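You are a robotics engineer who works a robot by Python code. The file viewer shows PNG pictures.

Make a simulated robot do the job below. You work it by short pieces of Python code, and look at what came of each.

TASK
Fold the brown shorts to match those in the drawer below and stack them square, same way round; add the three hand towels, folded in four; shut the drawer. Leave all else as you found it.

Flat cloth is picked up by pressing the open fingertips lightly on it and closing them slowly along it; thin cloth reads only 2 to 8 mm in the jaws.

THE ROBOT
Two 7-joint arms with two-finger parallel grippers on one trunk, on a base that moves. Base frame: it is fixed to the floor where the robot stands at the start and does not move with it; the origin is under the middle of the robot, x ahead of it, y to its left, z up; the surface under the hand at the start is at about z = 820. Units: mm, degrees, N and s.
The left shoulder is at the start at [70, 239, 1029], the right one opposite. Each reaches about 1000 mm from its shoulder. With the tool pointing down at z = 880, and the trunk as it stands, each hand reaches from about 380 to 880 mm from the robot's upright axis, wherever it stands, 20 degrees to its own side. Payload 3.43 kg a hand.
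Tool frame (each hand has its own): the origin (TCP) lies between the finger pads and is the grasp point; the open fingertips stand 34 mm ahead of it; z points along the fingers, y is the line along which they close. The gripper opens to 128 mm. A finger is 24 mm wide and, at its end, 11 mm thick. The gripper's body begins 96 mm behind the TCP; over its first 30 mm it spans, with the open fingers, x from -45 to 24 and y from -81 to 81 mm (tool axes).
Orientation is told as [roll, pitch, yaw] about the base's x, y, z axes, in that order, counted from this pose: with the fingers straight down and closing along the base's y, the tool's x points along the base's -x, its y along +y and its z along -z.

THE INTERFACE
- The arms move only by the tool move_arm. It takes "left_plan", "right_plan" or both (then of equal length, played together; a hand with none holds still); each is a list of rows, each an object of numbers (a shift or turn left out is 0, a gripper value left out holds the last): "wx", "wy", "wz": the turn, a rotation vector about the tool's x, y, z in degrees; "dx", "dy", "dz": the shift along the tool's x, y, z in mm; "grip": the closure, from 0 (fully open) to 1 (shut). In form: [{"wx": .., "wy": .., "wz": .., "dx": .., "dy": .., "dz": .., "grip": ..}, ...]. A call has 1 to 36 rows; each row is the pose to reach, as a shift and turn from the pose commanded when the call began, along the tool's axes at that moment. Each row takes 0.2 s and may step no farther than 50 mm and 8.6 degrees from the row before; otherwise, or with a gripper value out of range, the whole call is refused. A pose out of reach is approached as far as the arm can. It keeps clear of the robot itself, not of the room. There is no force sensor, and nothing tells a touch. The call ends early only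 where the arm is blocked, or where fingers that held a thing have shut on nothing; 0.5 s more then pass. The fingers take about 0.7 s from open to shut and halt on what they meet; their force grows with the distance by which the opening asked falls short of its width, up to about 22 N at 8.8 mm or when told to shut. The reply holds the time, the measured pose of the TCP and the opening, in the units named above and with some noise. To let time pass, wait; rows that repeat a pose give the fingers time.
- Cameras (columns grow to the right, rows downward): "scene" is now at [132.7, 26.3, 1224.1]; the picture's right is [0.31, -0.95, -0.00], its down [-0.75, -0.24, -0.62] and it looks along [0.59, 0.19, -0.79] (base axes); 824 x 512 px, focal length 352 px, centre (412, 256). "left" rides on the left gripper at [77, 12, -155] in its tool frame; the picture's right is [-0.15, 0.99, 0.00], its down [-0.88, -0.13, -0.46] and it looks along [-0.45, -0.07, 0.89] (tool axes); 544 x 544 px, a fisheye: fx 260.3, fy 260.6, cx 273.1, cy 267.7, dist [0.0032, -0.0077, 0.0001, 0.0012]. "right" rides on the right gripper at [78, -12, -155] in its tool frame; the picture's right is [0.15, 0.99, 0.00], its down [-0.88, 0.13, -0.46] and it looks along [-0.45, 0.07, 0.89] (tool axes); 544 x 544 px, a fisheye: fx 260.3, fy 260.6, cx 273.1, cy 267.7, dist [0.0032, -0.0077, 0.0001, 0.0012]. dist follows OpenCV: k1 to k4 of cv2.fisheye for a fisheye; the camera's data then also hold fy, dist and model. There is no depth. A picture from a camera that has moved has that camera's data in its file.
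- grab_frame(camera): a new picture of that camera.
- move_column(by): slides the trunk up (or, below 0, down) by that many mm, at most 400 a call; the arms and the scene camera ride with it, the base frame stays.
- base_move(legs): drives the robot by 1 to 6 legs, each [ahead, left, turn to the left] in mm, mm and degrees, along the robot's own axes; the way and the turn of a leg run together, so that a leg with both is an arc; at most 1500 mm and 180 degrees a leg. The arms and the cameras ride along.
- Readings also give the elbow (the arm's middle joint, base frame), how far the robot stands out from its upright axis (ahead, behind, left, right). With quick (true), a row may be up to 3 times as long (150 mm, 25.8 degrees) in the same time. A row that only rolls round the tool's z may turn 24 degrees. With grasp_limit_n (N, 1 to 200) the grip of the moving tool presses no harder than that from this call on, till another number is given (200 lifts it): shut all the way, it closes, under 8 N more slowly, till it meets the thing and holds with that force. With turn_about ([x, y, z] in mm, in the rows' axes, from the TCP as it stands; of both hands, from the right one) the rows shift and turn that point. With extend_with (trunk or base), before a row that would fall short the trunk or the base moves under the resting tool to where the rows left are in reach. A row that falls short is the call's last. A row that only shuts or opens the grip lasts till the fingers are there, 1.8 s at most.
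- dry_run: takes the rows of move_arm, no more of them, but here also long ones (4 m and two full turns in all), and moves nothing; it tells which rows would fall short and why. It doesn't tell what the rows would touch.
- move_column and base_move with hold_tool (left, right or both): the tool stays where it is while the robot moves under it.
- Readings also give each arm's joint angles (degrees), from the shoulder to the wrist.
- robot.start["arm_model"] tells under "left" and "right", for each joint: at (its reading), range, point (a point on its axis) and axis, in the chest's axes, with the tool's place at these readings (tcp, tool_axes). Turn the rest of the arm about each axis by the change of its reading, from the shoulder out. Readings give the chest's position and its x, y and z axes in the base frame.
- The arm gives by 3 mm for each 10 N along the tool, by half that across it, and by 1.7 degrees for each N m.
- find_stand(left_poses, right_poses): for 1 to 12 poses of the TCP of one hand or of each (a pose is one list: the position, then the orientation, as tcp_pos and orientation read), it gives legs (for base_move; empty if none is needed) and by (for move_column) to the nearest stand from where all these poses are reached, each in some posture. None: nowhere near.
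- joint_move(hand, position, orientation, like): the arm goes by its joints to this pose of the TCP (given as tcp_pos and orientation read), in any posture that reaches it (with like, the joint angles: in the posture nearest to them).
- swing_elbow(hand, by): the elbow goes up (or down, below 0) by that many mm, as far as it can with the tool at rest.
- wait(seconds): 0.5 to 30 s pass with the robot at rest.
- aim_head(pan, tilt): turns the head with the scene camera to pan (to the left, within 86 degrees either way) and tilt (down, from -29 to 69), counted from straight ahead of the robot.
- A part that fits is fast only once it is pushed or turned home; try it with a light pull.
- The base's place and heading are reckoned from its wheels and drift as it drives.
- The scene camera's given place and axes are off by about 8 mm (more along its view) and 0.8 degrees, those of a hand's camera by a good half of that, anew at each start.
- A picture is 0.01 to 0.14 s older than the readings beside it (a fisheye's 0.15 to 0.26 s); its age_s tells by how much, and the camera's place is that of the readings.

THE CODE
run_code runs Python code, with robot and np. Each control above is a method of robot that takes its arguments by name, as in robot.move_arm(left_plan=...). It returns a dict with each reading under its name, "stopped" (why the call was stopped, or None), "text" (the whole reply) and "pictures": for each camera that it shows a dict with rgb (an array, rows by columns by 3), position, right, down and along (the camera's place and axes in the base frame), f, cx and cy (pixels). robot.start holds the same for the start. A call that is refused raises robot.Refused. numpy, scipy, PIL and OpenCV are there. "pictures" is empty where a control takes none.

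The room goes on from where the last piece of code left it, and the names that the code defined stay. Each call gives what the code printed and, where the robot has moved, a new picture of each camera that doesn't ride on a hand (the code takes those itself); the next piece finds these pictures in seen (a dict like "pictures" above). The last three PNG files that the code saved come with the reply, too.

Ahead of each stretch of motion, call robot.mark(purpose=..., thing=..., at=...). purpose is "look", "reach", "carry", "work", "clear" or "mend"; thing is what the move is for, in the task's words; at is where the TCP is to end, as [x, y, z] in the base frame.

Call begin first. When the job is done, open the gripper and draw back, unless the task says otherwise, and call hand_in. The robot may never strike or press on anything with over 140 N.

Request:
begin()

```text
The code runs in /workdir/runs/start0.
time_s: 0.0
left_tcp_pos: [543.7, 451.3, 950.0]
left_orientation: [-0.1, 0.1, 0.0]
left_grip_width: 127.9
left_joint angles: [-30.8, 126.1, 29.4, 101.5, 119.1, -78.1, 26.9]
left_elbow: [230.0, 576.0, 1242.0]
right_tcp_pos: [511.0, -107.8, 923.3]
right_orientation: [-0.1, 0.1, -0.1]
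right_grip_width: 127.9
right_joint angles: [101.6, 31.6, -83.1, 114.5, -75.7, 97.6, -95.5]
right_elbow: [443.0, -437.0, 1109.0]
trunk travel left (down, up): [-509.0, 431.0]
robot x, y, heading: [-2.2, 1.2, 0.0]
stands out: [600.0, 300.0, 660.0, 500.0]
chest position: [3.9, 1.1, 1028.6]
chest axes: [[1.0, 0.0, -0.0038], [0.0, 1.0, -0.001], [0.0038, 0.001, 1.0]]
head pan, tilt: [17.8, 51.6]
at 0 s; pictures: scene
```

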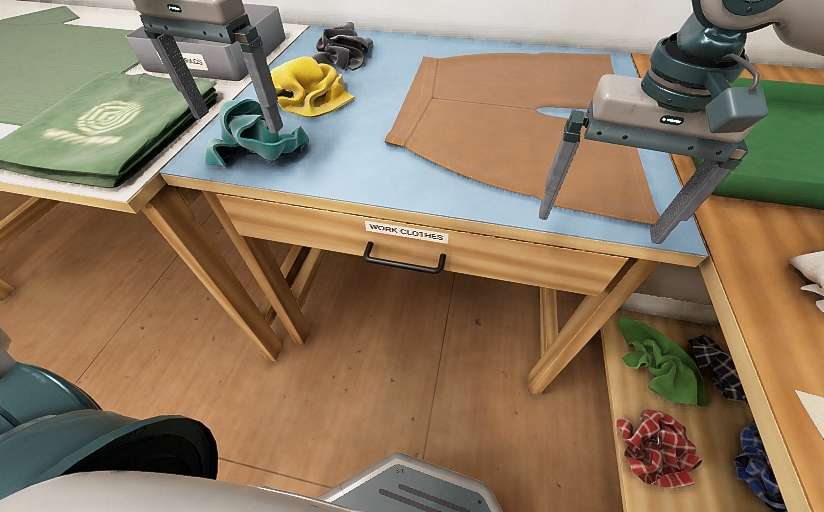

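```python
from PIL import Image
import cv2, json
print(robot.start.keys())
print({k:v for k,v in robot.start.items() if k not in ('pictures','text')})
def save(p,name,scale=1):
    im=Image.fromarray(np.asarray(p['rgb']).astype(np.uint8))
    if scale!=1: im=im.resize((int(im.width*scale),int(im.height*scale)),Image.LANCZOS)
    im.save(name)
P={}
for c in ['scene','left','right']:
    r=robot.grab_frame(camera=c)
    P[c]=r['pictures'][c]
    print(c,{k:v for k,v in P[c].items() if k!='rgb'})
    save(P[c],c+'.png',2)
```

```text
dict_keys(['stopped', 'text', 'time_s', 'left_tcp_pos', 'left_orientation', 'left_grip_width', 'left_joint angles', 'left_elbow', 'right_tcp_pos', 'right_orientation', 'right_grip_width', 'right_joint angles', 'right_elbow', 'trunk travel left (down, up)', 'robot x, y, heading', 'stands out', 'chest position', 'chest axes', 'head pan, tilt', 'pictures', 'arm_model'])
{'stopped': None, 'time_s': 0.0, 'left_tcp_pos': [543.7, 451.3, 950.0], 'left_orientation': [-0.1, 0.1, 0.0], 'left_grip_width': 127.9, 'left_joint angles': [-30.8, 126.1, 29.4, 101.5, 119.1, -78.1, 26.9], 'left_elbow': [230.0, 576.0, 1242.0], 'right_tcp_pos': [511.0, -107.8, 923.3], 'right_orientation': [-0.1, 0.1, -0.1], 'right_grip_width': 127.9, 'right_joint angles': [101.6, 31.6, -83.1, 114.5, -75.7, 97.6, -95.5], 'right_elbow': [443.0, -437.0, 1109.0], 'trunk travel left (down, up)': [-509.0, 431.0], 'robot x, y, heading': [-2.2, 1.2, 0.0], 'stands out': [600.0, 300.0, 660.0, 500.0], 'chest position': [3.9, 1.1, 1028.6], 'chest axes': [[1.0, 0.0, -0.0038], [0.0, 1.0, -0.001], [0.0038, 0.001, 1.0]], 'head pan, tilt': [17.8, 51.6], 'arm_model': {'left': {'at': [-30.8, 126.09, 29.36, 101.48, 119.06, -78.08, 26.94], 'range': [[-66.0, 170.0], [-23.0, 147.0], [-147.0, 147.0], [2.0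, 144.0], [-164.0, 164.0], [-115.0, 115.0], [-172.0, 172.0]], 'point': [[66.1, 162.2, 0.8], [66.1, 238.4, 0.9], [104.7, 342.2, 66.1], [225.6, 574.9, 215.1], [335.4, 551.1, 209.0], [535.3, 449.5, 162.8], [535.6, 449.5, 107.8]], 'axis': [[0.0, -1.0, -0.001], [0.8609, 0.0005, -0.5088], [-0.2997, -0.8075, -0.508], [0.0637, 0.5143, -0.8552], [-0.8732, 0.4437, 0.2018], [-0.4534, -0.8913, -0.0019], [-0.0052, 0.0005, 1.0]], 'slides': [False, False, False, False, False, False, False], 'tcp': [536.5, 449.4, -73.2], 'tool_axes': [[-1.0, 0.0004, -0.0052], [0.0004, 1.0, -0.0005], [0.0052, -0.0005, -1.0]]}, 'right': {'at': [101.56, 31.63, -83.12, 114.52, -75.7, 97.56, -95.5], 'range': [[-66.0, 170.0], [-23.0, 147.0], [-147.0, 147.0], [2.0, 144.0], [-164.0, 164.0], [-115.0, 115.0], [-172.0, 172.0]], 'point': [[66.1, -164.3, 0.4], [66.1, -240.5, 0.4], [173.3, -307.9, 22.6], [439.0, -437.7, 81.9], [480.7, -335.5, 104.4], [502.6, -109.7, 134.6], [502.9, -109.7, 79.6]], 'axis': [[0.0, -1.0, -0.001], [0.2041, 0.001, -0.9789], [0.8335, -0.5247, 0.1733], [-0.2642, -0.103, 0.959], [0.0957, 0.9866, 0.1323], [-0.9952, 0.0973, -0.0061], [0.0062, 0.0002, -1.0]], 'slides': [False, False, False, False, False, False, False], 'tcp': [504.0, -109.7, -101.4], 'tool_axes': [[-1.0, 0.0014, -0.0062], [0.0014, 1.0, 0.0002], [0.0062, 0.0002, -1.0]]}}}
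scene {'position': array([ 132.7,   26.3, 1224.1]), 'right': array([ 3.056e-01, -9.522e-01, -2.000e-04]), 'down': array([-0.7488, -0.2402, -0.6178]), 'along': array([ 0.5882,  0.1889, -0.7863]), 'f': 351.8, 'cx': 412.0, 'cy': 256.0, 'age_s': 0.034}
left {'position': array([ 466.4,  463.7, 1105.5]), 'right': array([ 0.146 ,  0.9893, -0.0031]), 'down': array([ 0.8816, -0.1287,  0.454 ]), 'along': array([ 0.4487, -0.0691, -0.891 ]), 'f': 260.3, 'cx': 273.1, 'cy': 267.7, 'fy': 260.6, 'dist': array([ 0.0032, -0.0077,  0.0001,  0.0012]), 'model': 'fisheye', 'age_s': 0.223}
right {'position': array([ 433.6, -119.3, 1078.5]), 'right': array([-0.1457,  0.9893, -0.0021]), 'down': array([0.8812, 0.1307, 0.4543]), 'along': array([ 0.4497,  0.0644, -0.8908]), 'f': 260.3, 'cx': 273.1, 'cy': 267.7, 'fy': 260.6, 'dist': array([ 0.0032, -0.0077,  0.0001,  0.0012]), 'model': 'fisheye', 'age_s': 0.163}
at 0 s; pictures: scene.png, left.png, right.png
```

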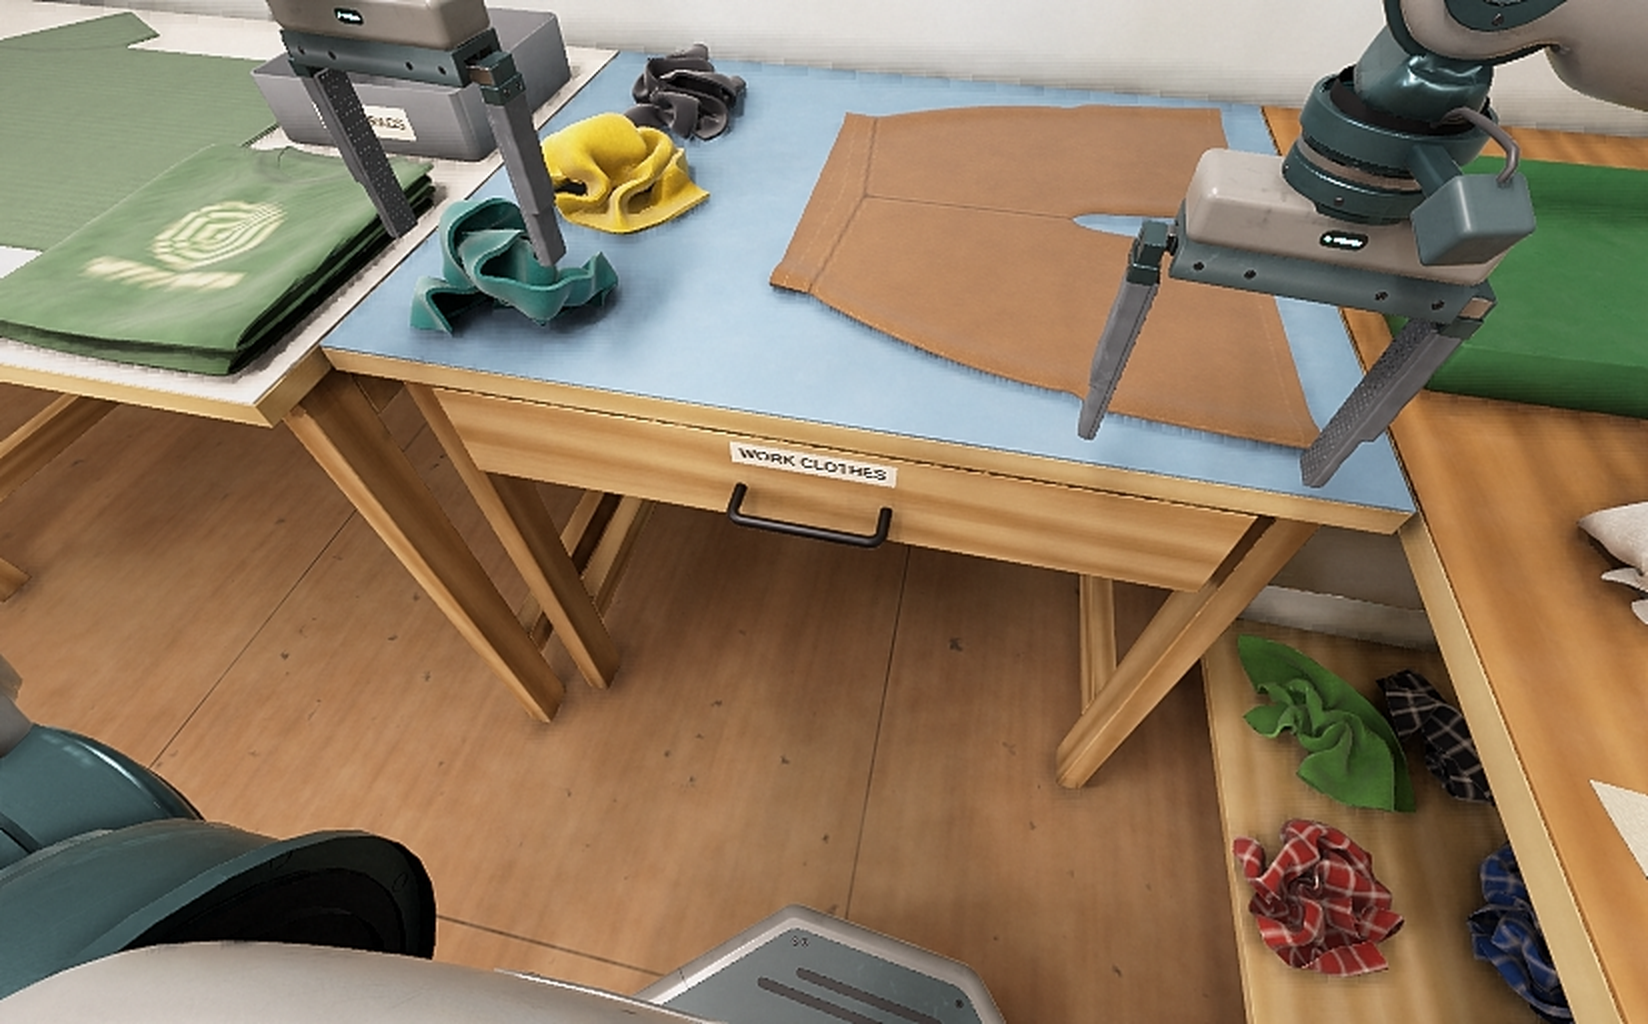

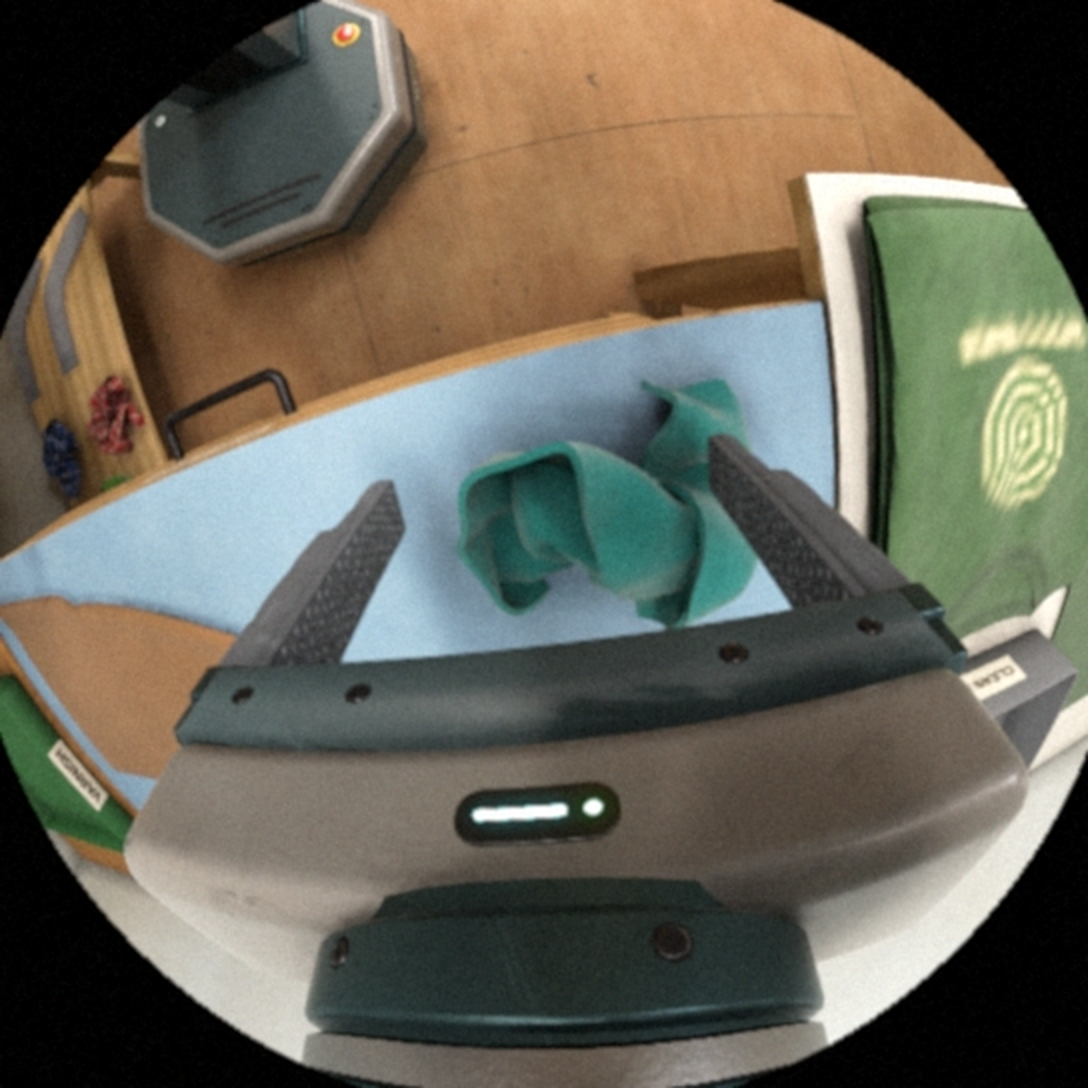

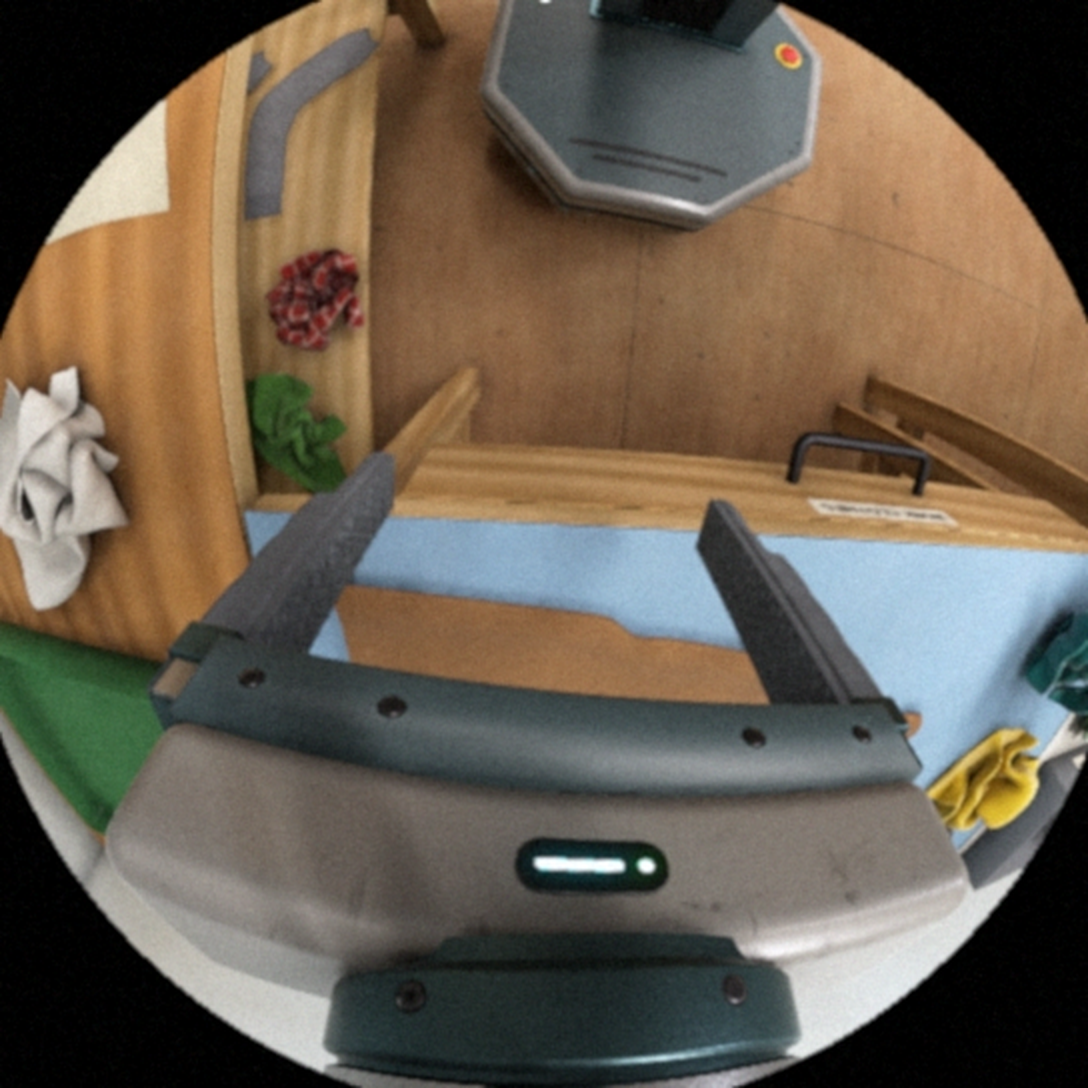

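```python
from scipy.spatial.transform import Rotation as Rot
def ray(p,u,v):
    if p.get('model')=='fisheye':
        K=np.array([[p['f'],0,p['cx']],[0,p['fy'],p['cy']],[0,0,1]])
        x=(u-p['cx'])/p['f']; y=(v-p['cy'])/p['fy']
        td=np.hypot(x,y); k=p['dist']; th=td
        for _ in range(20):
            th=td/(1+k[0]*th**2+k[1]*th**4+k[2]*th**6+k[3]*th**8)
        s=np.sin(th)/max(td,1e-9)
        d=np.array([x*s,y*s,np.cos(th)])
    else:
        d=np.array([(u-p['cx'])/p['f'],(v-p['cy'])/p['f'],1.])
    w=d[0]*np.array(p['right'])+d[1]*np.array(p['down'])+d[2]*np.array(p['along'])
    return np.array(p['position'],float),w/np.linalg.norm(w)
def onz(p,u,v,z=820):
    o,d=ray(p,u,v); return o+d*(z-o[2])/d[2]
def onx(p,u,v,x):
    o,d=ray(p,u,v); return o+d*(x-o[0])/d[0]
def proj(p,X):
    X=np.asarray(X,float)-np.array(p['position'])
    x=X@np.array(p['right']); y=X@np.array(p['down']); z=X@np.array(p['along'])
    if p.get('model')=='fisheye':
        r=np.hypot(x,y); th=np.arctan2(r,z); k=p['dist']
        td=th*(1+k[0]*th**2+k[1]*th**4+k[2]*th**6+k[3]*th**8)
        return np.stack([p['cx']+p['f']*td*x/np.maximum(r,1e-9),p['cy']+p['fy']*td*y/np.maximum(r,1e-9)],-1)
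    z=np.where(z>1,z,np.nan)
    return np.stack([p['cx']+p['f']*x/z,p['cy']+p['f']*y/z],-1)
def tri(*obs):
    A=np.zeros((3,3));b=np.zeros(3);R=[]
    for p,u,v in obs:
        o,d=ray(p,u,v);M=np.eye(3)-np.outer(d,d);A+=M;b+=M@o;R.append((o,M))
    X=np.linalg.solve(A,b)
    return X,[round(float(np.linalg.norm(M@(X-o))),1) for o,M in R]
def top(p,name,z=820,xr=(380,1100),yr=(-300,700),s=1.5,grid=50,ret=False):
    # picture up = +x, picture left = +y
    H=int((xr[1]-xr[0])*s);W=int((yr[1]-yr[0])*s)
    xs=xr[1]-np.arange(H)/s; ys=yr[1]-np.arange(W)/s
    X=np.stack([np.repeat(xs[:,None],W,1),np.repeat(ys[None],H,0),np.full((H,W),z)],-1)
    uv=np.nan_to_num(proj(p,X),nan=-100).astype(np.float32)
    im=cv2.remap(np.asarray(p['rgb']).astype(np.uint8),uv[...,0],uv[...,1],cv2.INTER_CUBIC)
    raw=im.copy()
    if grid:
        ov=im.copy()
        for x in range(int(np.ceil(xr[0]/grid))*grid,int(xr[1])+1,grid):
            r=int((xr[1]-x)*s);cv2.line(ov,(0,r),(W,r),(255,255,255),1)
        for y in range(int(np.ceil(yr[0]/grid))*grid,int(yr[1])+1,grid):
            c=int((yr[1]-y)*s);cv2.line(ov,(c,0),(c,H),(255,255,255),1)
        im=cv2.addWeighted(im,0.7,ov,0.3,0)
        for x in range(int(np.ceil(xr[0]/grid))*grid,int(xr[1])+1,grid):
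            r=int((xr[1]-x)*s);cv2.putText(im,str(x),(2,r-2),cv2.FONT_HERSHEY_SIMPLEX,0.45,(255,0,0),1,cv2.LINE_AA)
        for y in range(int(np.ceil(yr[0]/grid))*grid,int(yr[1])+1,grid):
            c=int((yr[1]-y)*s);cv2.putText(im,str(y),(c+2,14),cv2.FONT_HERSHEY_SIMPLEX,0.45,(255,0,0),1,cv2.LINE_AA)
    if name: Image.fromarray(im).save(name)
    if ret: return raw
top(P['scene'],'top.png',xr=(300,1150),yr=(-400,800),s=1.3)
S=P['scene'];L=P['left'];Rr=P['right']
print('corner FL',tri((S,161,173.5),(L,412,151)))
print('corner FR',tri((S,708,256),(Rr,122.5,255.5)))
print('handle L base',tri((S,370.5,243),(L,145.5,205),(Rr,459,246)))
print('handle R base',tri((S,443,255.5),(L,88,228),(Rr,396.5,240)))
print('handle L corner',tri((S,367,257.5),(L,138,187),(Rr,462,227)))
print('handle R corner',tri((S,438.5,271),(L,85,210),(Rr,401,219)))
```

```text
corner FL (array([485.56022505, 627.75812489, 808.4434251 ]), [2.0, 2.0])
corner FR (array([ 582.98978453, -297.95404159,  804.72896754]), [1.8, 1.8])
handle L base (array([522.32794245, 237.01131409, 709.83452177]), [2.1, 4.1, 3.0])
handle R base (array([534.37627686,  95.92283682, 712.6198712 ]), [1.0, 4.5, 4.8])
handle L corner (array([488.38881579, 230.56698991, 707.57107399]), [2.3, 3.3, 1.5])
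handle R corner (array([500.61141183,  96.24528775, 706.15647667]), [2.1, 5.6, 4.4])
at 0 s; pictures: top.png
```

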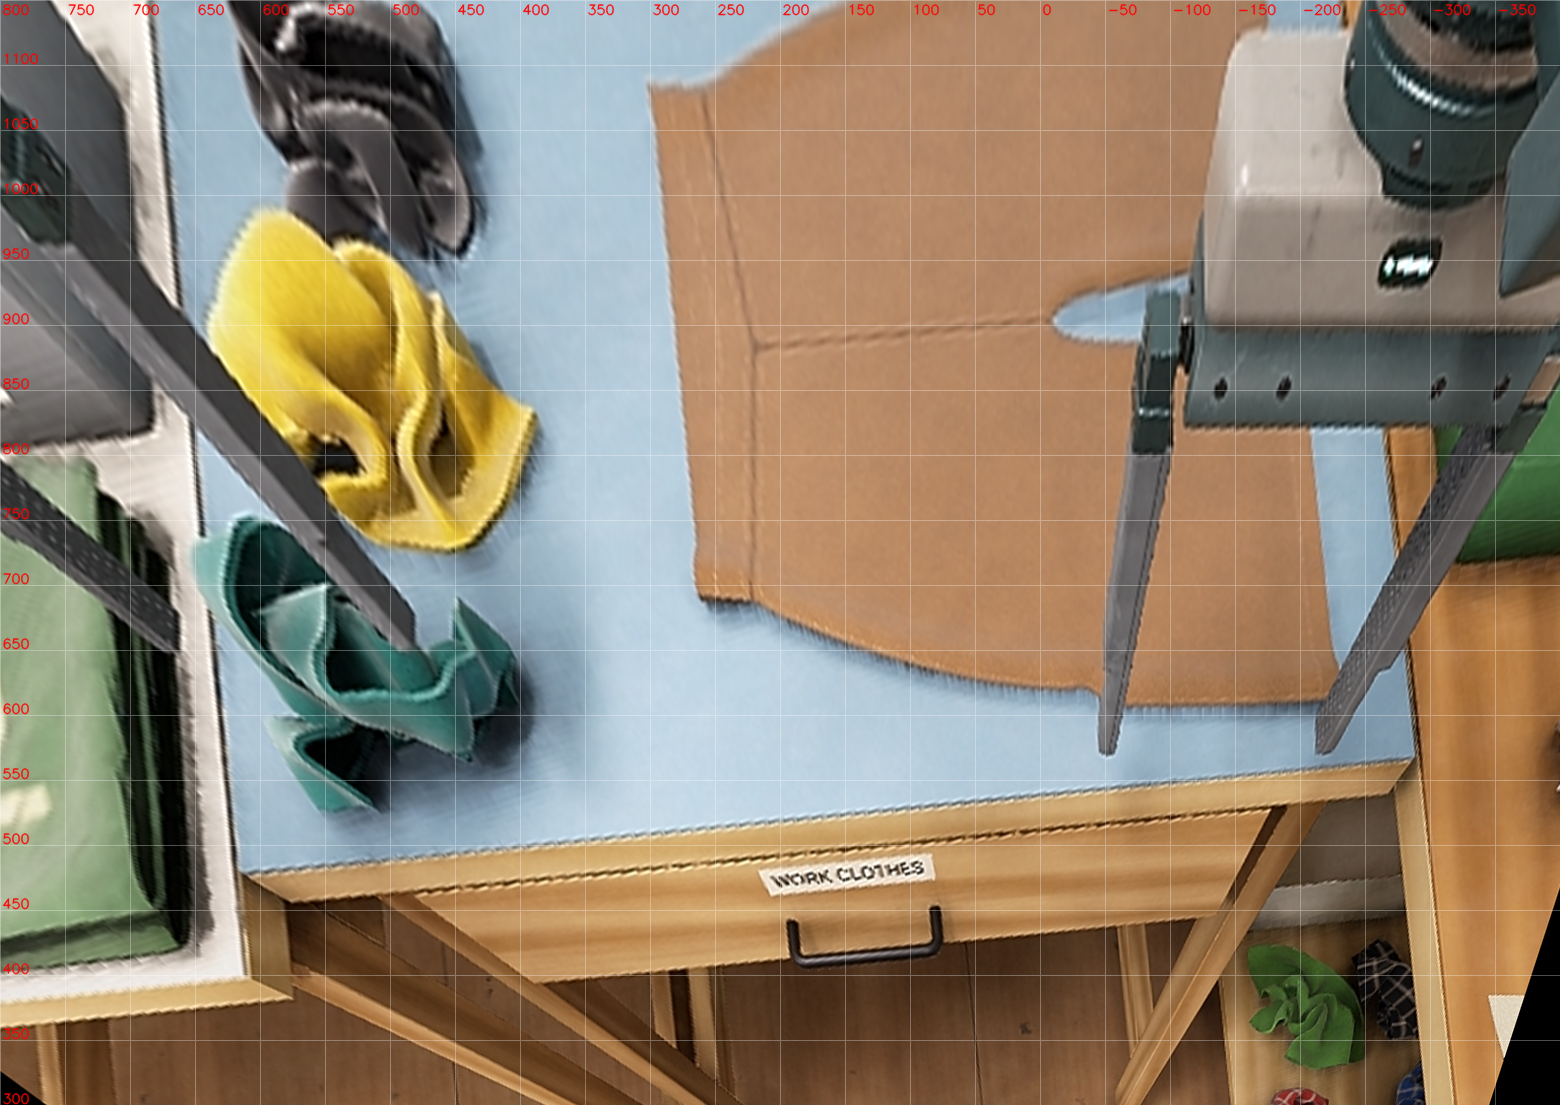

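```python
top(S,'top.png',z=815,xr=(400,1400),yr=(-400,800),s=1.1)
def crop(p,name,box,scale=4):
    im=Image.fromarray(np.asarray(p['rgb']).astype(np.uint8)).crop(box)
    im.resize((im.width*scale,im.height*scale),Image.LANCZOS).save(name)
crop(S,'c1.png',(180,10,420,190),6)
print(robot.start['text'])
```

```text
time_s: 0.0
left_tcp_pos: [543.7, 451.3, 950.0]
left_orientation: [-0.1, 0.1, 0.0]
left_grip_width: 127.9
left_joint angles: [-30.8, 126.1, 29.4, 101.5, 119.1, -78.1, 26.9]
left_elbow: [230.0, 576.0, 1242.0]
right_tcp_pos: [511.0, -107.8, 923.3]
right_orientation: [-0.1, 0.1, -0.1]
right_grip_width: 127.9
right_joint angles: [101.6, 31.6, -83.1, 114.5, -75.7, 97.6, -95.5]
right_elbow: [443.0, -437.0, 1109.0]
trunk travel left (down, up): [-509.0, 431.0]
robot x, y, heading: [-2.2, 1.2, 0.0]
stands out: [600.0, 300.0, 660.0, 500.0]
chest position: [3.9, 1.1, 1028.6]
chest axes: [[1.0, 0.0, -0.0038], [0.0, 1.0, -0.001], [0.0038, 0.001, 1.0]]
head pan, tilt: [17.8, 51.6]
at 0 s; pictures: top.png, c1.png
```

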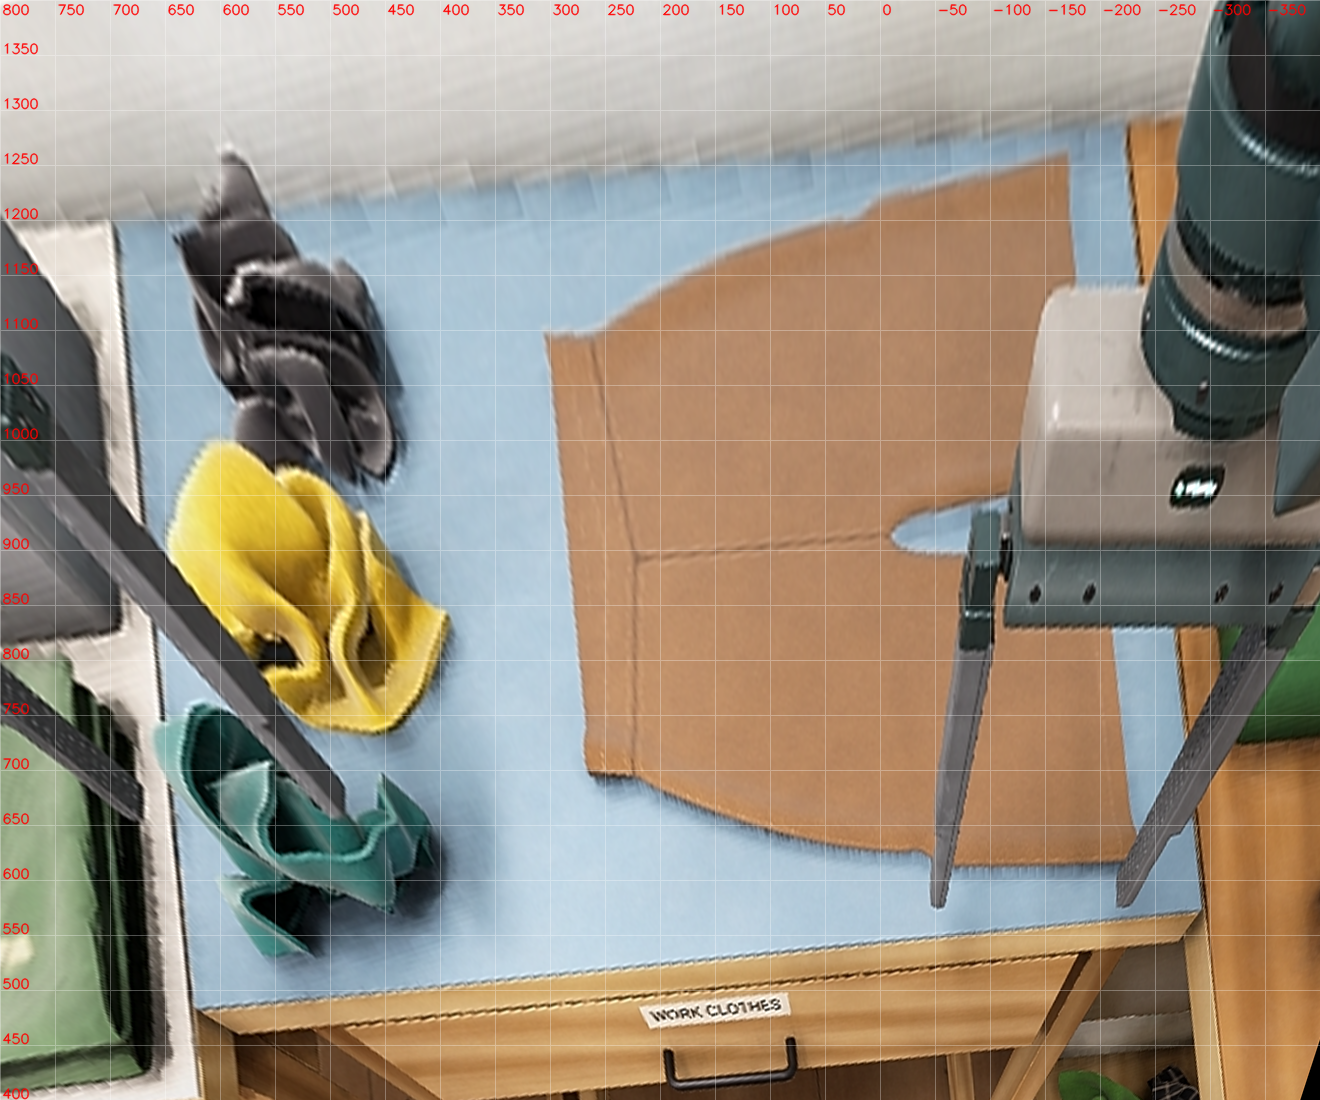

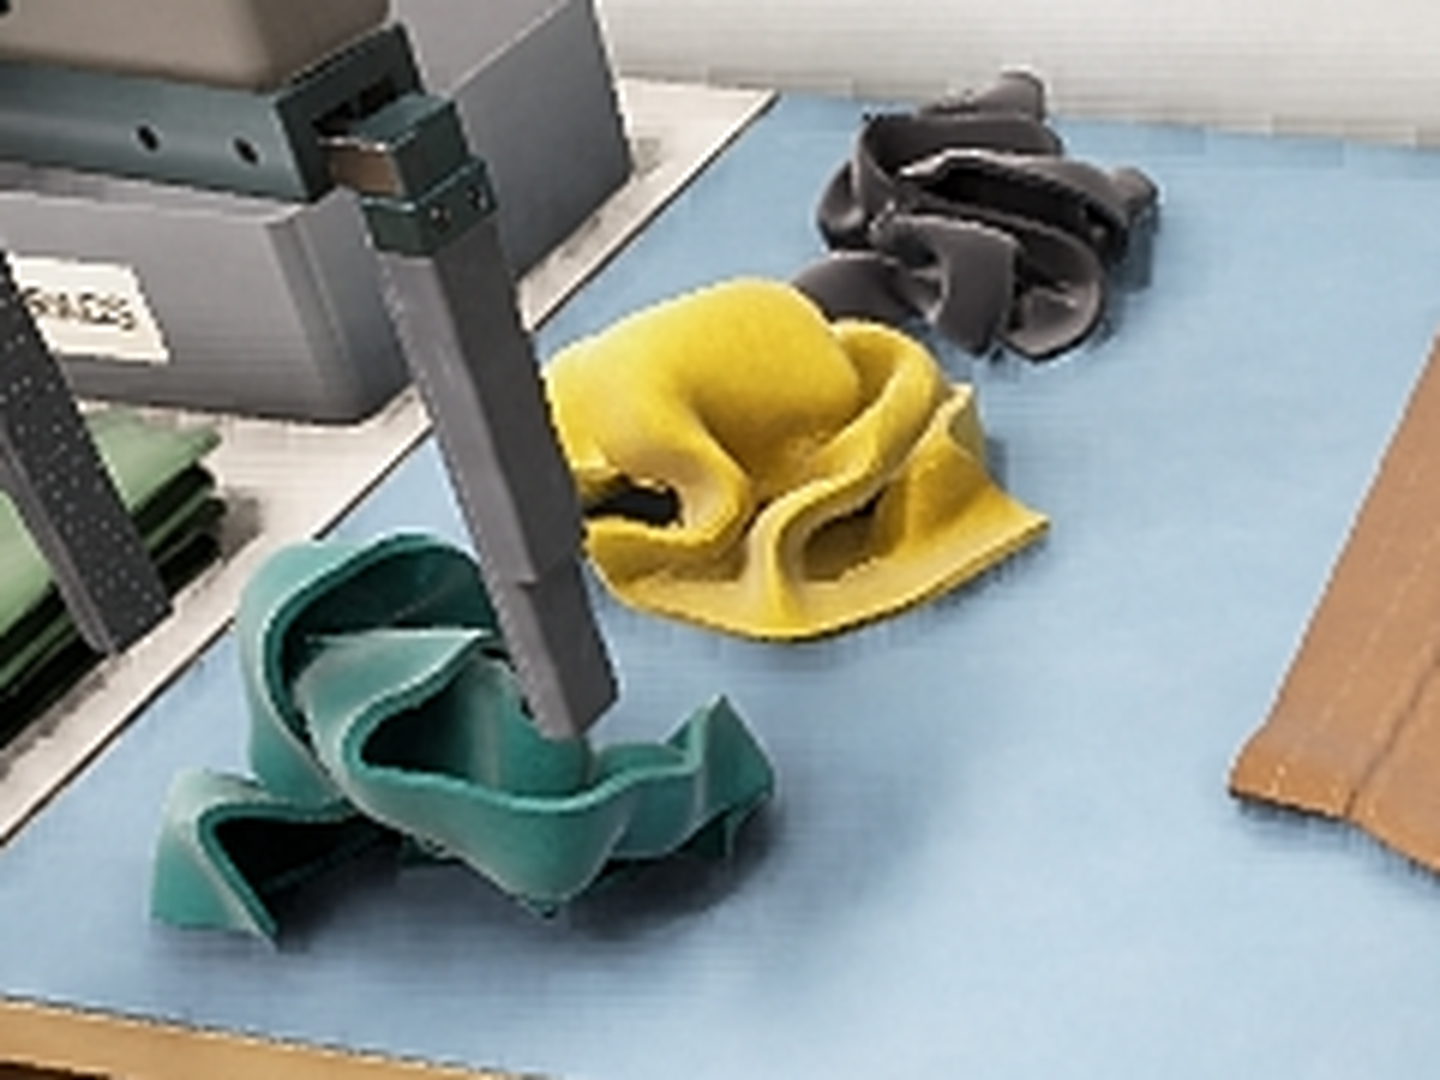

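```python
R0=np.diag([-1.,1,-1])
def RofO(o): return Rot.from_euler('xyz',o,degrees=True).as_matrix()@R0
def OofR(R): return Rot.from_matrix(R@R0).as_euler('xyz',degrees=True)
st=robot.start
def mark_pts(p,pts,name,box=None,scale=6):
    im=np.asarray(p['rgb']).astype(np.uint8)
    if box is None: box=(0,0,im.shape[1],im.shape[0])
    c=np.array(Image.fromarray(im).crop(box).resize(((box[2]-box[0])*scale,(box[3]-box[1])*scale),Image.LANCZOS))
    for X in pts:
        uv=proj(p,X)
        if np.any(np.isnan(uv)): continue
        cv2.circle(c,(int((uv[0]-box[0]+.5)*scale),int((uv[1]-box[1]+.5)*scale)),3,(255,0,0),-1)
    if name: Image.fromarray(c).save(name)
    return c
def tips(r,h):
    p=np.array(r[h+'_tcp_pos']);R=RofO(r[h+'_orientation']);w=r[h+'_grip_width']/2
    return [p+R@np.array([x,s*(w+t),34]) for s in(1,-1) for t in (0,11) for x in(-12,12)]
mark_pts(S,tips(st,'left'),'a.png',(160,70,320,160),8)
mark_pts(S,tips(st,'right'),'b.png',(520,180,700,260),8)
a=mark_pts(L,tips(st,'left'),None,(150,190,410,290),5);b=mark_pts(Rr,tips(st,'right'),None,(150,200,410,300),5)
Image.fromarray(np.vstack([a,b])).save('c.png')
print('column front-left foot',tri((L,151.5,31),(Rr,371,25)))
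print('estop',tri((L,173,17),(Rr,394.5,27.5)))
print('base front corner',tri((L,109,128),(Rr,352,111)))
```

```text
column front-left foot (array([-54.67713555, 122.10066923, 258.06654597]), [1.4, 1.4])
estop (array([-81.7897875 , 204.54509066, 257.50075727]), [0.4, 0.4])
base front corner (array([315.01236726,  44.30302686, 471.11354567]), [3.4, 3.4])
at 0 s; pictures: a.png, b.png, c.png
```

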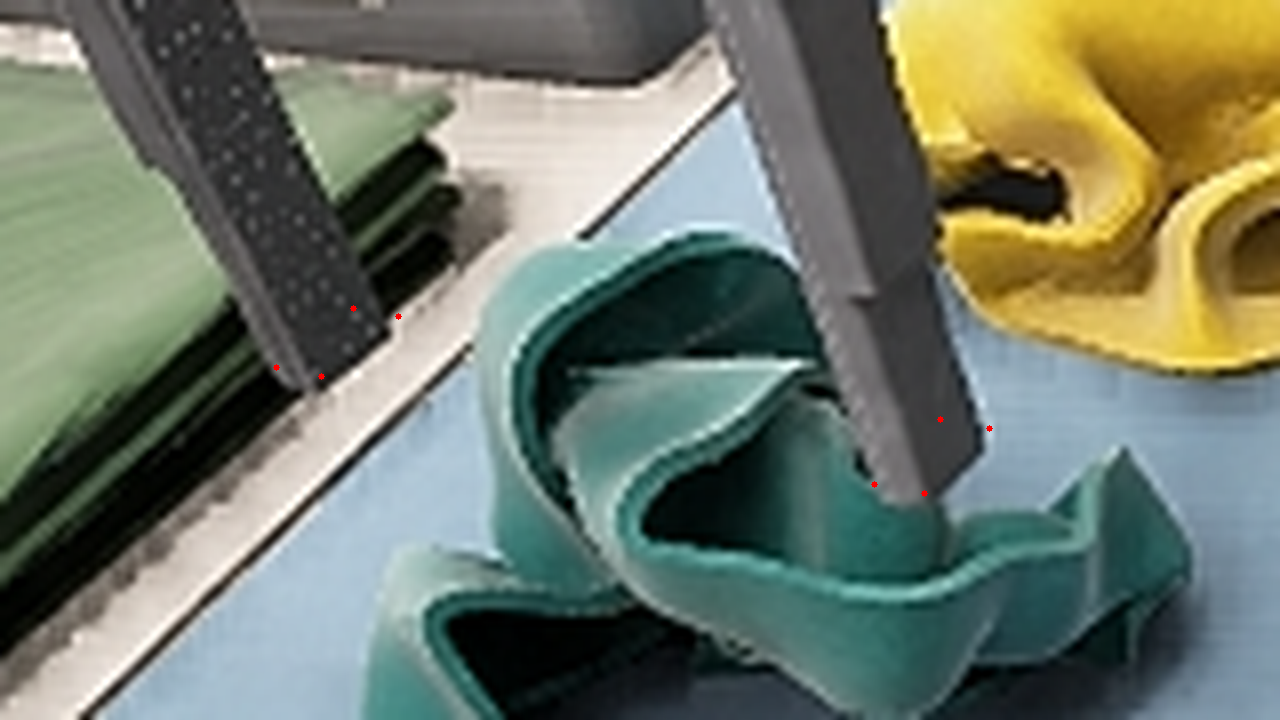

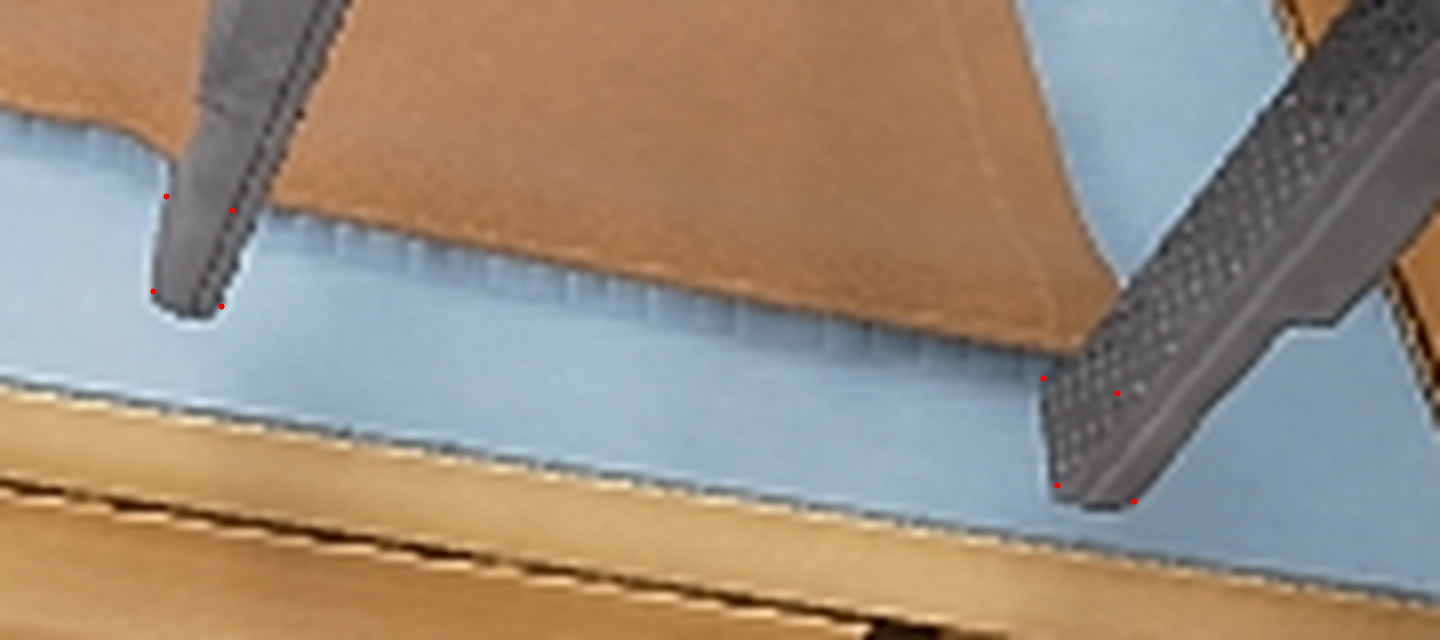

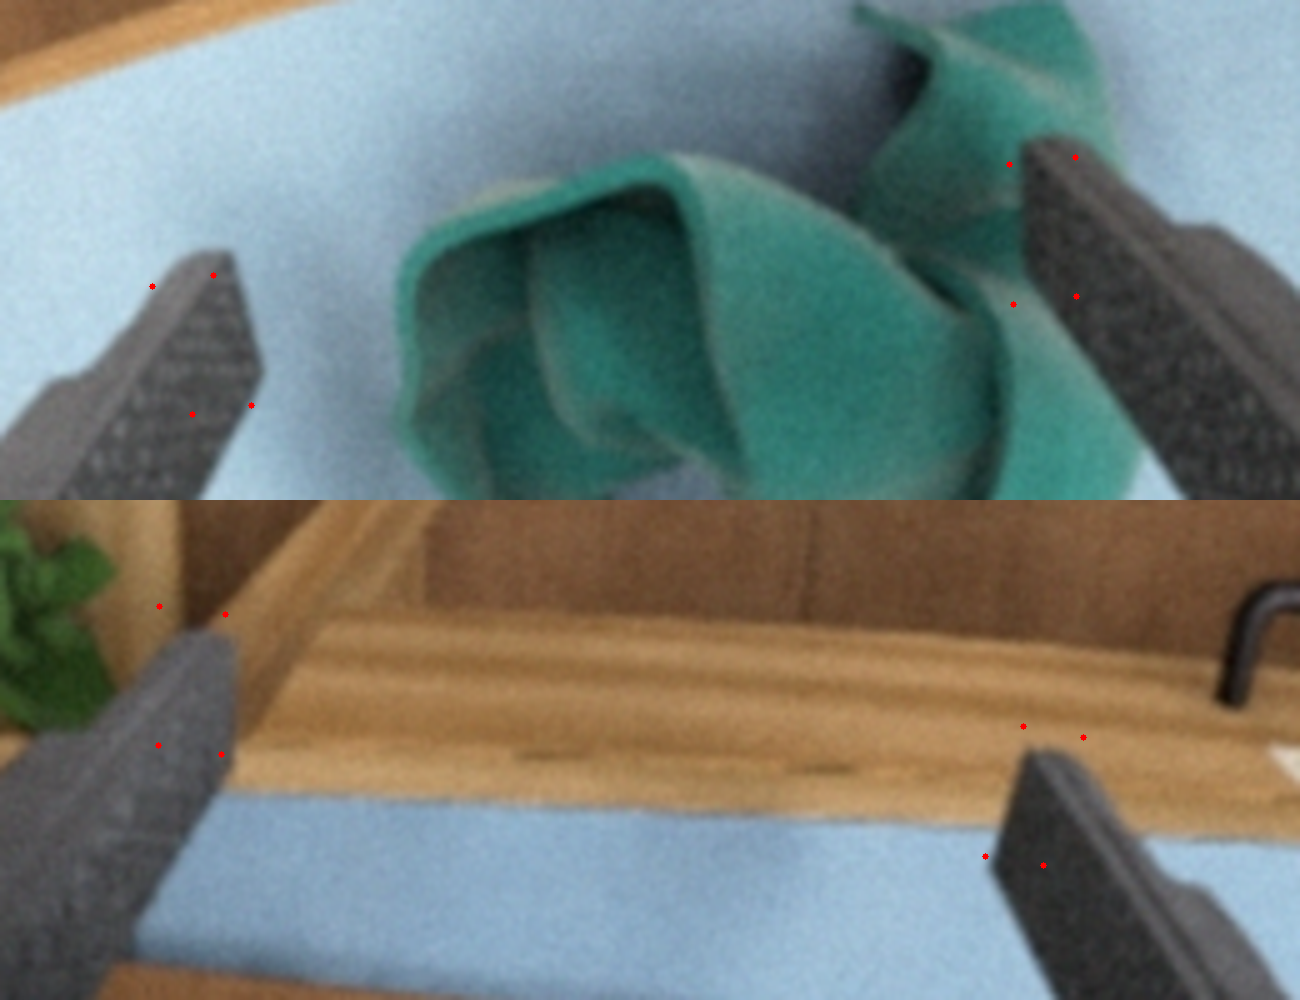

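```python
def zoom(p,box,scale=8,step=10,name=None,gamma=1.0,pts=()):
    im=np.asarray(p['rgb']).astype(np.uint8)
    if gamma!=1: im=(255*(im/255.)**gamma).astype(np.uint8)
    c=np.array(Image.fromarray(im).crop(box).resize((int((box[2]-box[0])*scale),int((box[3]-box[1])*scale)),Image.BICUBIC))
    if step:
        for u in range((box[0]//step+1)*step,box[2],step):
            x=int((u-box[0]+.5)*scale);cv2.line(c,(x,0),(x,8),(255,0,0),1);cv2.putText(c,str(u),(x-12,22),cv2.FONT_HERSHEY_SIMPLEX,0.4,(255,0,0),1,cv2.LINE_AA)
        for v in range((box[1]//step+1)*step,box[3],step):
            y=int((v-box[1]+.5)*scale);cv2.line(c,(0,y),(8,y),(255,0,0),1);cv2.putText(c,str(v),(10,y+4),cv2.FONT_HERSHEY_SIMPLEX,0.4,(255,0,0),1,cv2.LINE_AA)
        for u in range((box[0]//step+1)*step,box[2],step):
            for v in range((box[1]//step+1)*step,box[3],step):
                cv2.circle(c,(int((u-box[0]+.5)*scale),int((v-box[1]+.5)*scale)),1,(255,255,255),-1)
    for X in pts:
        uv=proj(p,X)
        if np.any(np.isnan(uv)): continue
        cv2.circle(c,(int((uv[0]-box[0]+.5)*scale),int((uv[1]-box[1]+.5)*scale)),3,(255,0,0),-1)
    if name: Image.fromarray(c).save(name)
    return c
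zoom(S,(345,205,465,285),10,name='a.png');zoom(L,(65,165,175,245),10,name='b.png');zoom(Rr,(380,205,490,280),10,name='c.png')
```

```text
at 0 s; pictures: a.png, b.png, c.png
```

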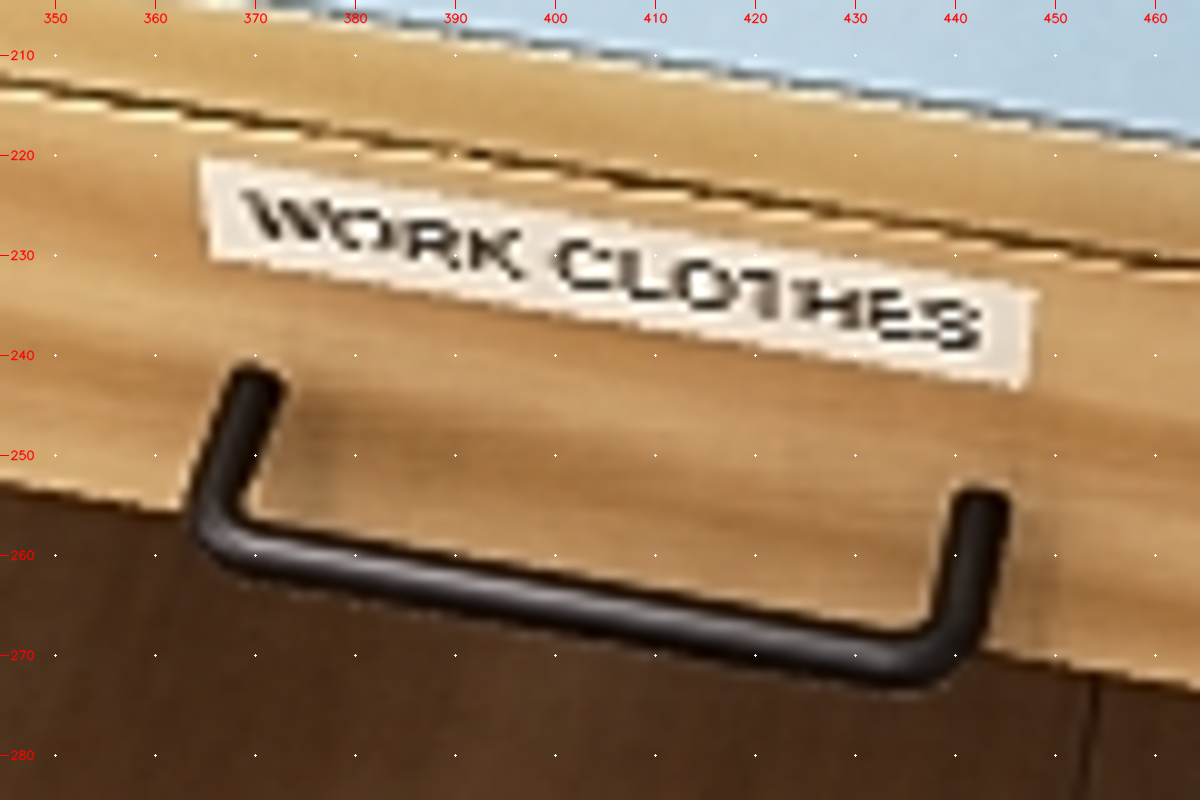

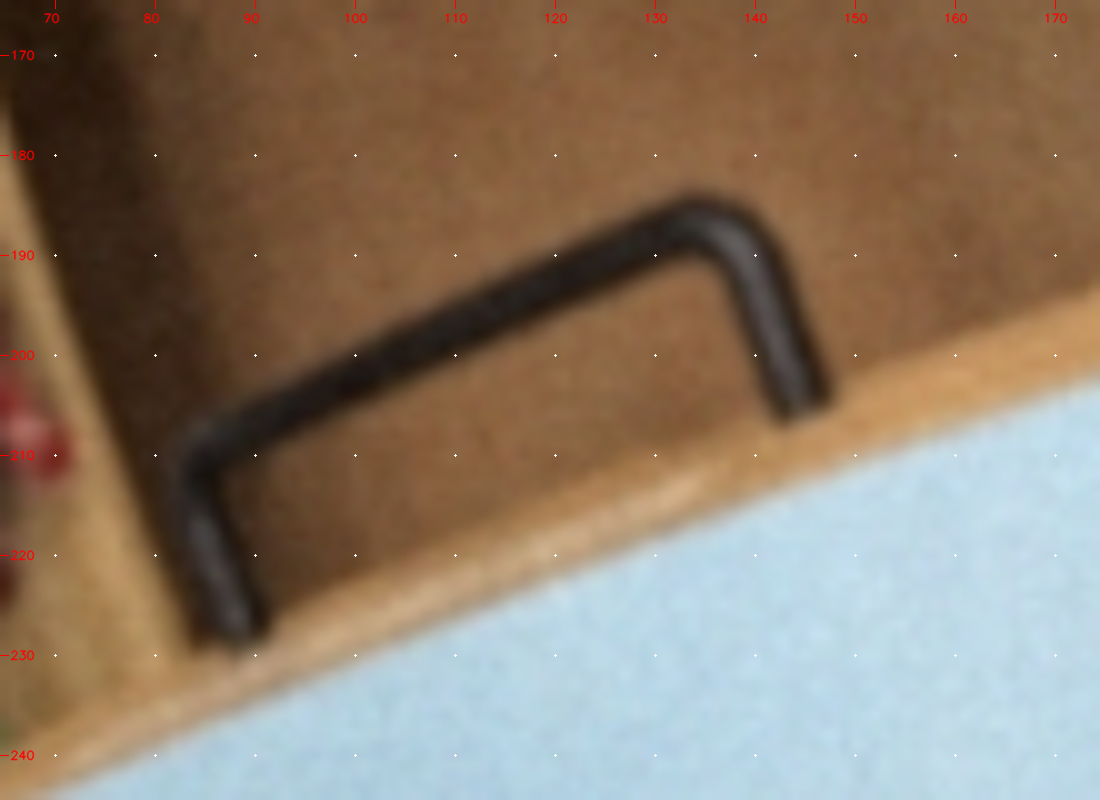

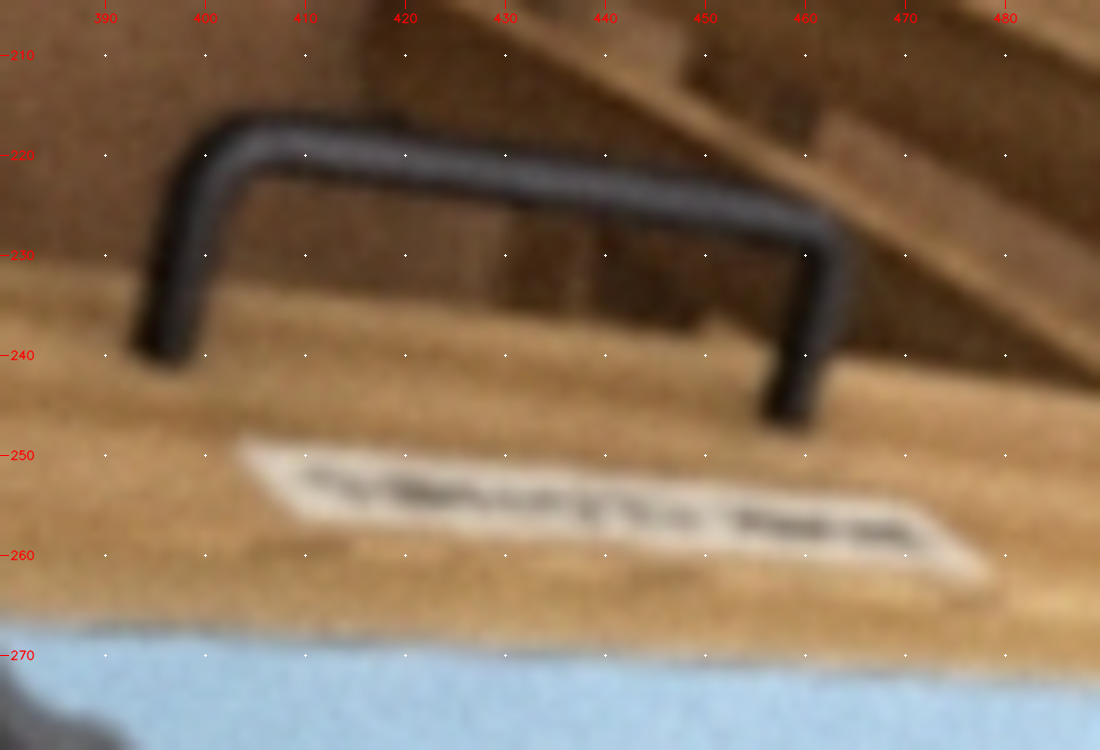

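```python
from scipy.optimize import least_squares
CAL={c:np.zeros(6) for c in('scene','left','right')}
def corr(p,c,cal=None):
    k=(cal or CAL)[c]
    if 'raw' in p: p=p['raw']
    A=np.stack([p['right'],p['down'],p['along']],1).astype(float)
    U,_,V=np.linalg.svd(A);A=U@V
    A2=A@Rot.from_rotvec(np.radians(k[3:])).as_matrix()
    q=dict(p);q['position']=np.array(p['position'])+A@k[:3];q['right'],q['down'],q['along']=A2.T;q['raw']=p;q['cam']=c
    return q
def padmid(r,h,s):
    p=np.array(r[h+'_tcp_pos']);R=RofO(r[h+'_orientation']);return p+R@np.array([0,s*r[h+'_grip_width']/2,34])
KN=[(L,'left',padmid(st,'left',-1),199,252),(L,'left',padmid(st,'left',1),354.5,232),
    (Rr,'right',padmid(st,'right',-1),196.4,240),(Rr,'right',padmid(st,'right',1),351.5,261.5),
    (S,'scene',padmid(st,'left',1),203.6,114.6),(S,'scene',padmid(st,'right',-1),650.7,234.8)]
def o3(s=None,l=None,r=None): return [(p,c,*uv) for p,c,uv in((S,'scene',s),(L,'left',l),(Rr,'right',r)) if uv]
FE={'hLb':o3((370.2,242.8),(144.8,205.3),(458.3,246.2)),'hRb':o3((442.7,255.2),(88.7,228.2),(395.7,239.8)),
 'hLc':o3((364.4,258.4),(137.8,184.5),(463.6,227)),'hRc':o3((440.2,271.8),(82.2,210.6),(400.3,218.3)),
 'lTL':o3((364.3,220),None,(479,262.5)),'lTR':o3((448.6,233.5),None,(409.5,256.3)),'lBR':o3((447,243.5),None,(403,248.2)),'lBL':o3((365.5,230.3),None,(471,255)),
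 'FL':o3((160.5,173),(411.5,150.5)),'FR':o3((707.5,255.8),None,(122.3,255.2)),'estop':o3(None,(172.7,16.7),(394.2,27.2))}
LEVEL=[['hLb','hRb','hLc','hRc'],['FL','FR'],['lTL','lTR'],['lBL','lBR']]
ZFIX={}
def bundle():
    names=list(FE);X0=[tri(*[(p,u,v) for p,c,u,v in FE[n]])[0] for n in names]
    sig={'scene':[4,4,7,.5,.5,.5],'left':[3,3,4,.35,.35,.35],'right':[3,3,4,.35,.35,.35]}
    def un(x): return {c:x[6*i:6*i+6] for i,c in enumerate(CAL)},dict(zip(names,x[18:].reshape(-1,3)))
    def f(x):
        cal,X=un(x);r=[]
        for c in cal: r+=list(cal[c]/np.array(sig[c]))
        for p,c,Y,u,v in KN: r+=list((proj(corr(p,c,cal),Y)-[u,v])/1.0)
        for n in names:
            for p,c,u,v in FE[n]: r+=list((proj(corr(p,c,cal),X[n])-[u,v])/0.7)
        for g in LEVEL:
            m=np.mean([X[n][2] for n in g]);r+=[(X[n][2]-m)/0.5 for n in g]
        for n in ZFIX: r.append((X[n][2]-ZFIX[n])/1.0)
        return np.array(r)
    s=least_squares(f,np.r_[np.concatenate(list(CAL.values())),np.ravel(X0)],loss='soft_l1')
    cal,X=un(s.x);CAL.update(cal);print('rms',np.sqrt(np.mean(s.fun**2)))
    for c in cal: print(c,cal[c].round(2))
    return X
np.set_printoptions(suppress=True,precision=1,linewidth=160)
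X=bundle()
for n in X: print(n,X[n])
```

```text
rms 0.3492214406409777
scene [ 1.7 -1.5  0.7  0.1 -0.1  0.1]
left [-2.   4.5  0.3  0.  -0.1 -0.3]
right [-1.9 -3.1 -2.1 -0.1  0.1 -0. ]
hLb [523.1 234.5 713.2]
hRb [536.5  94.9 713.2]
hLc [485.5 230.9 713.1]
hRc [499.6  90.7 713.1]
lTL [525.3 240.5 772.8]
lTR [539.   90.3 772.8]
lBR [537.1  90.7 748.1]
lBL [523.1 240.  748. ]
FL [486.3 622.5 814.1]
FR [ 575.2 -292.   814.1]
estop [-76.5 197.9 267.8]
at 0 s; pictures: none, as the robot has not moved
```

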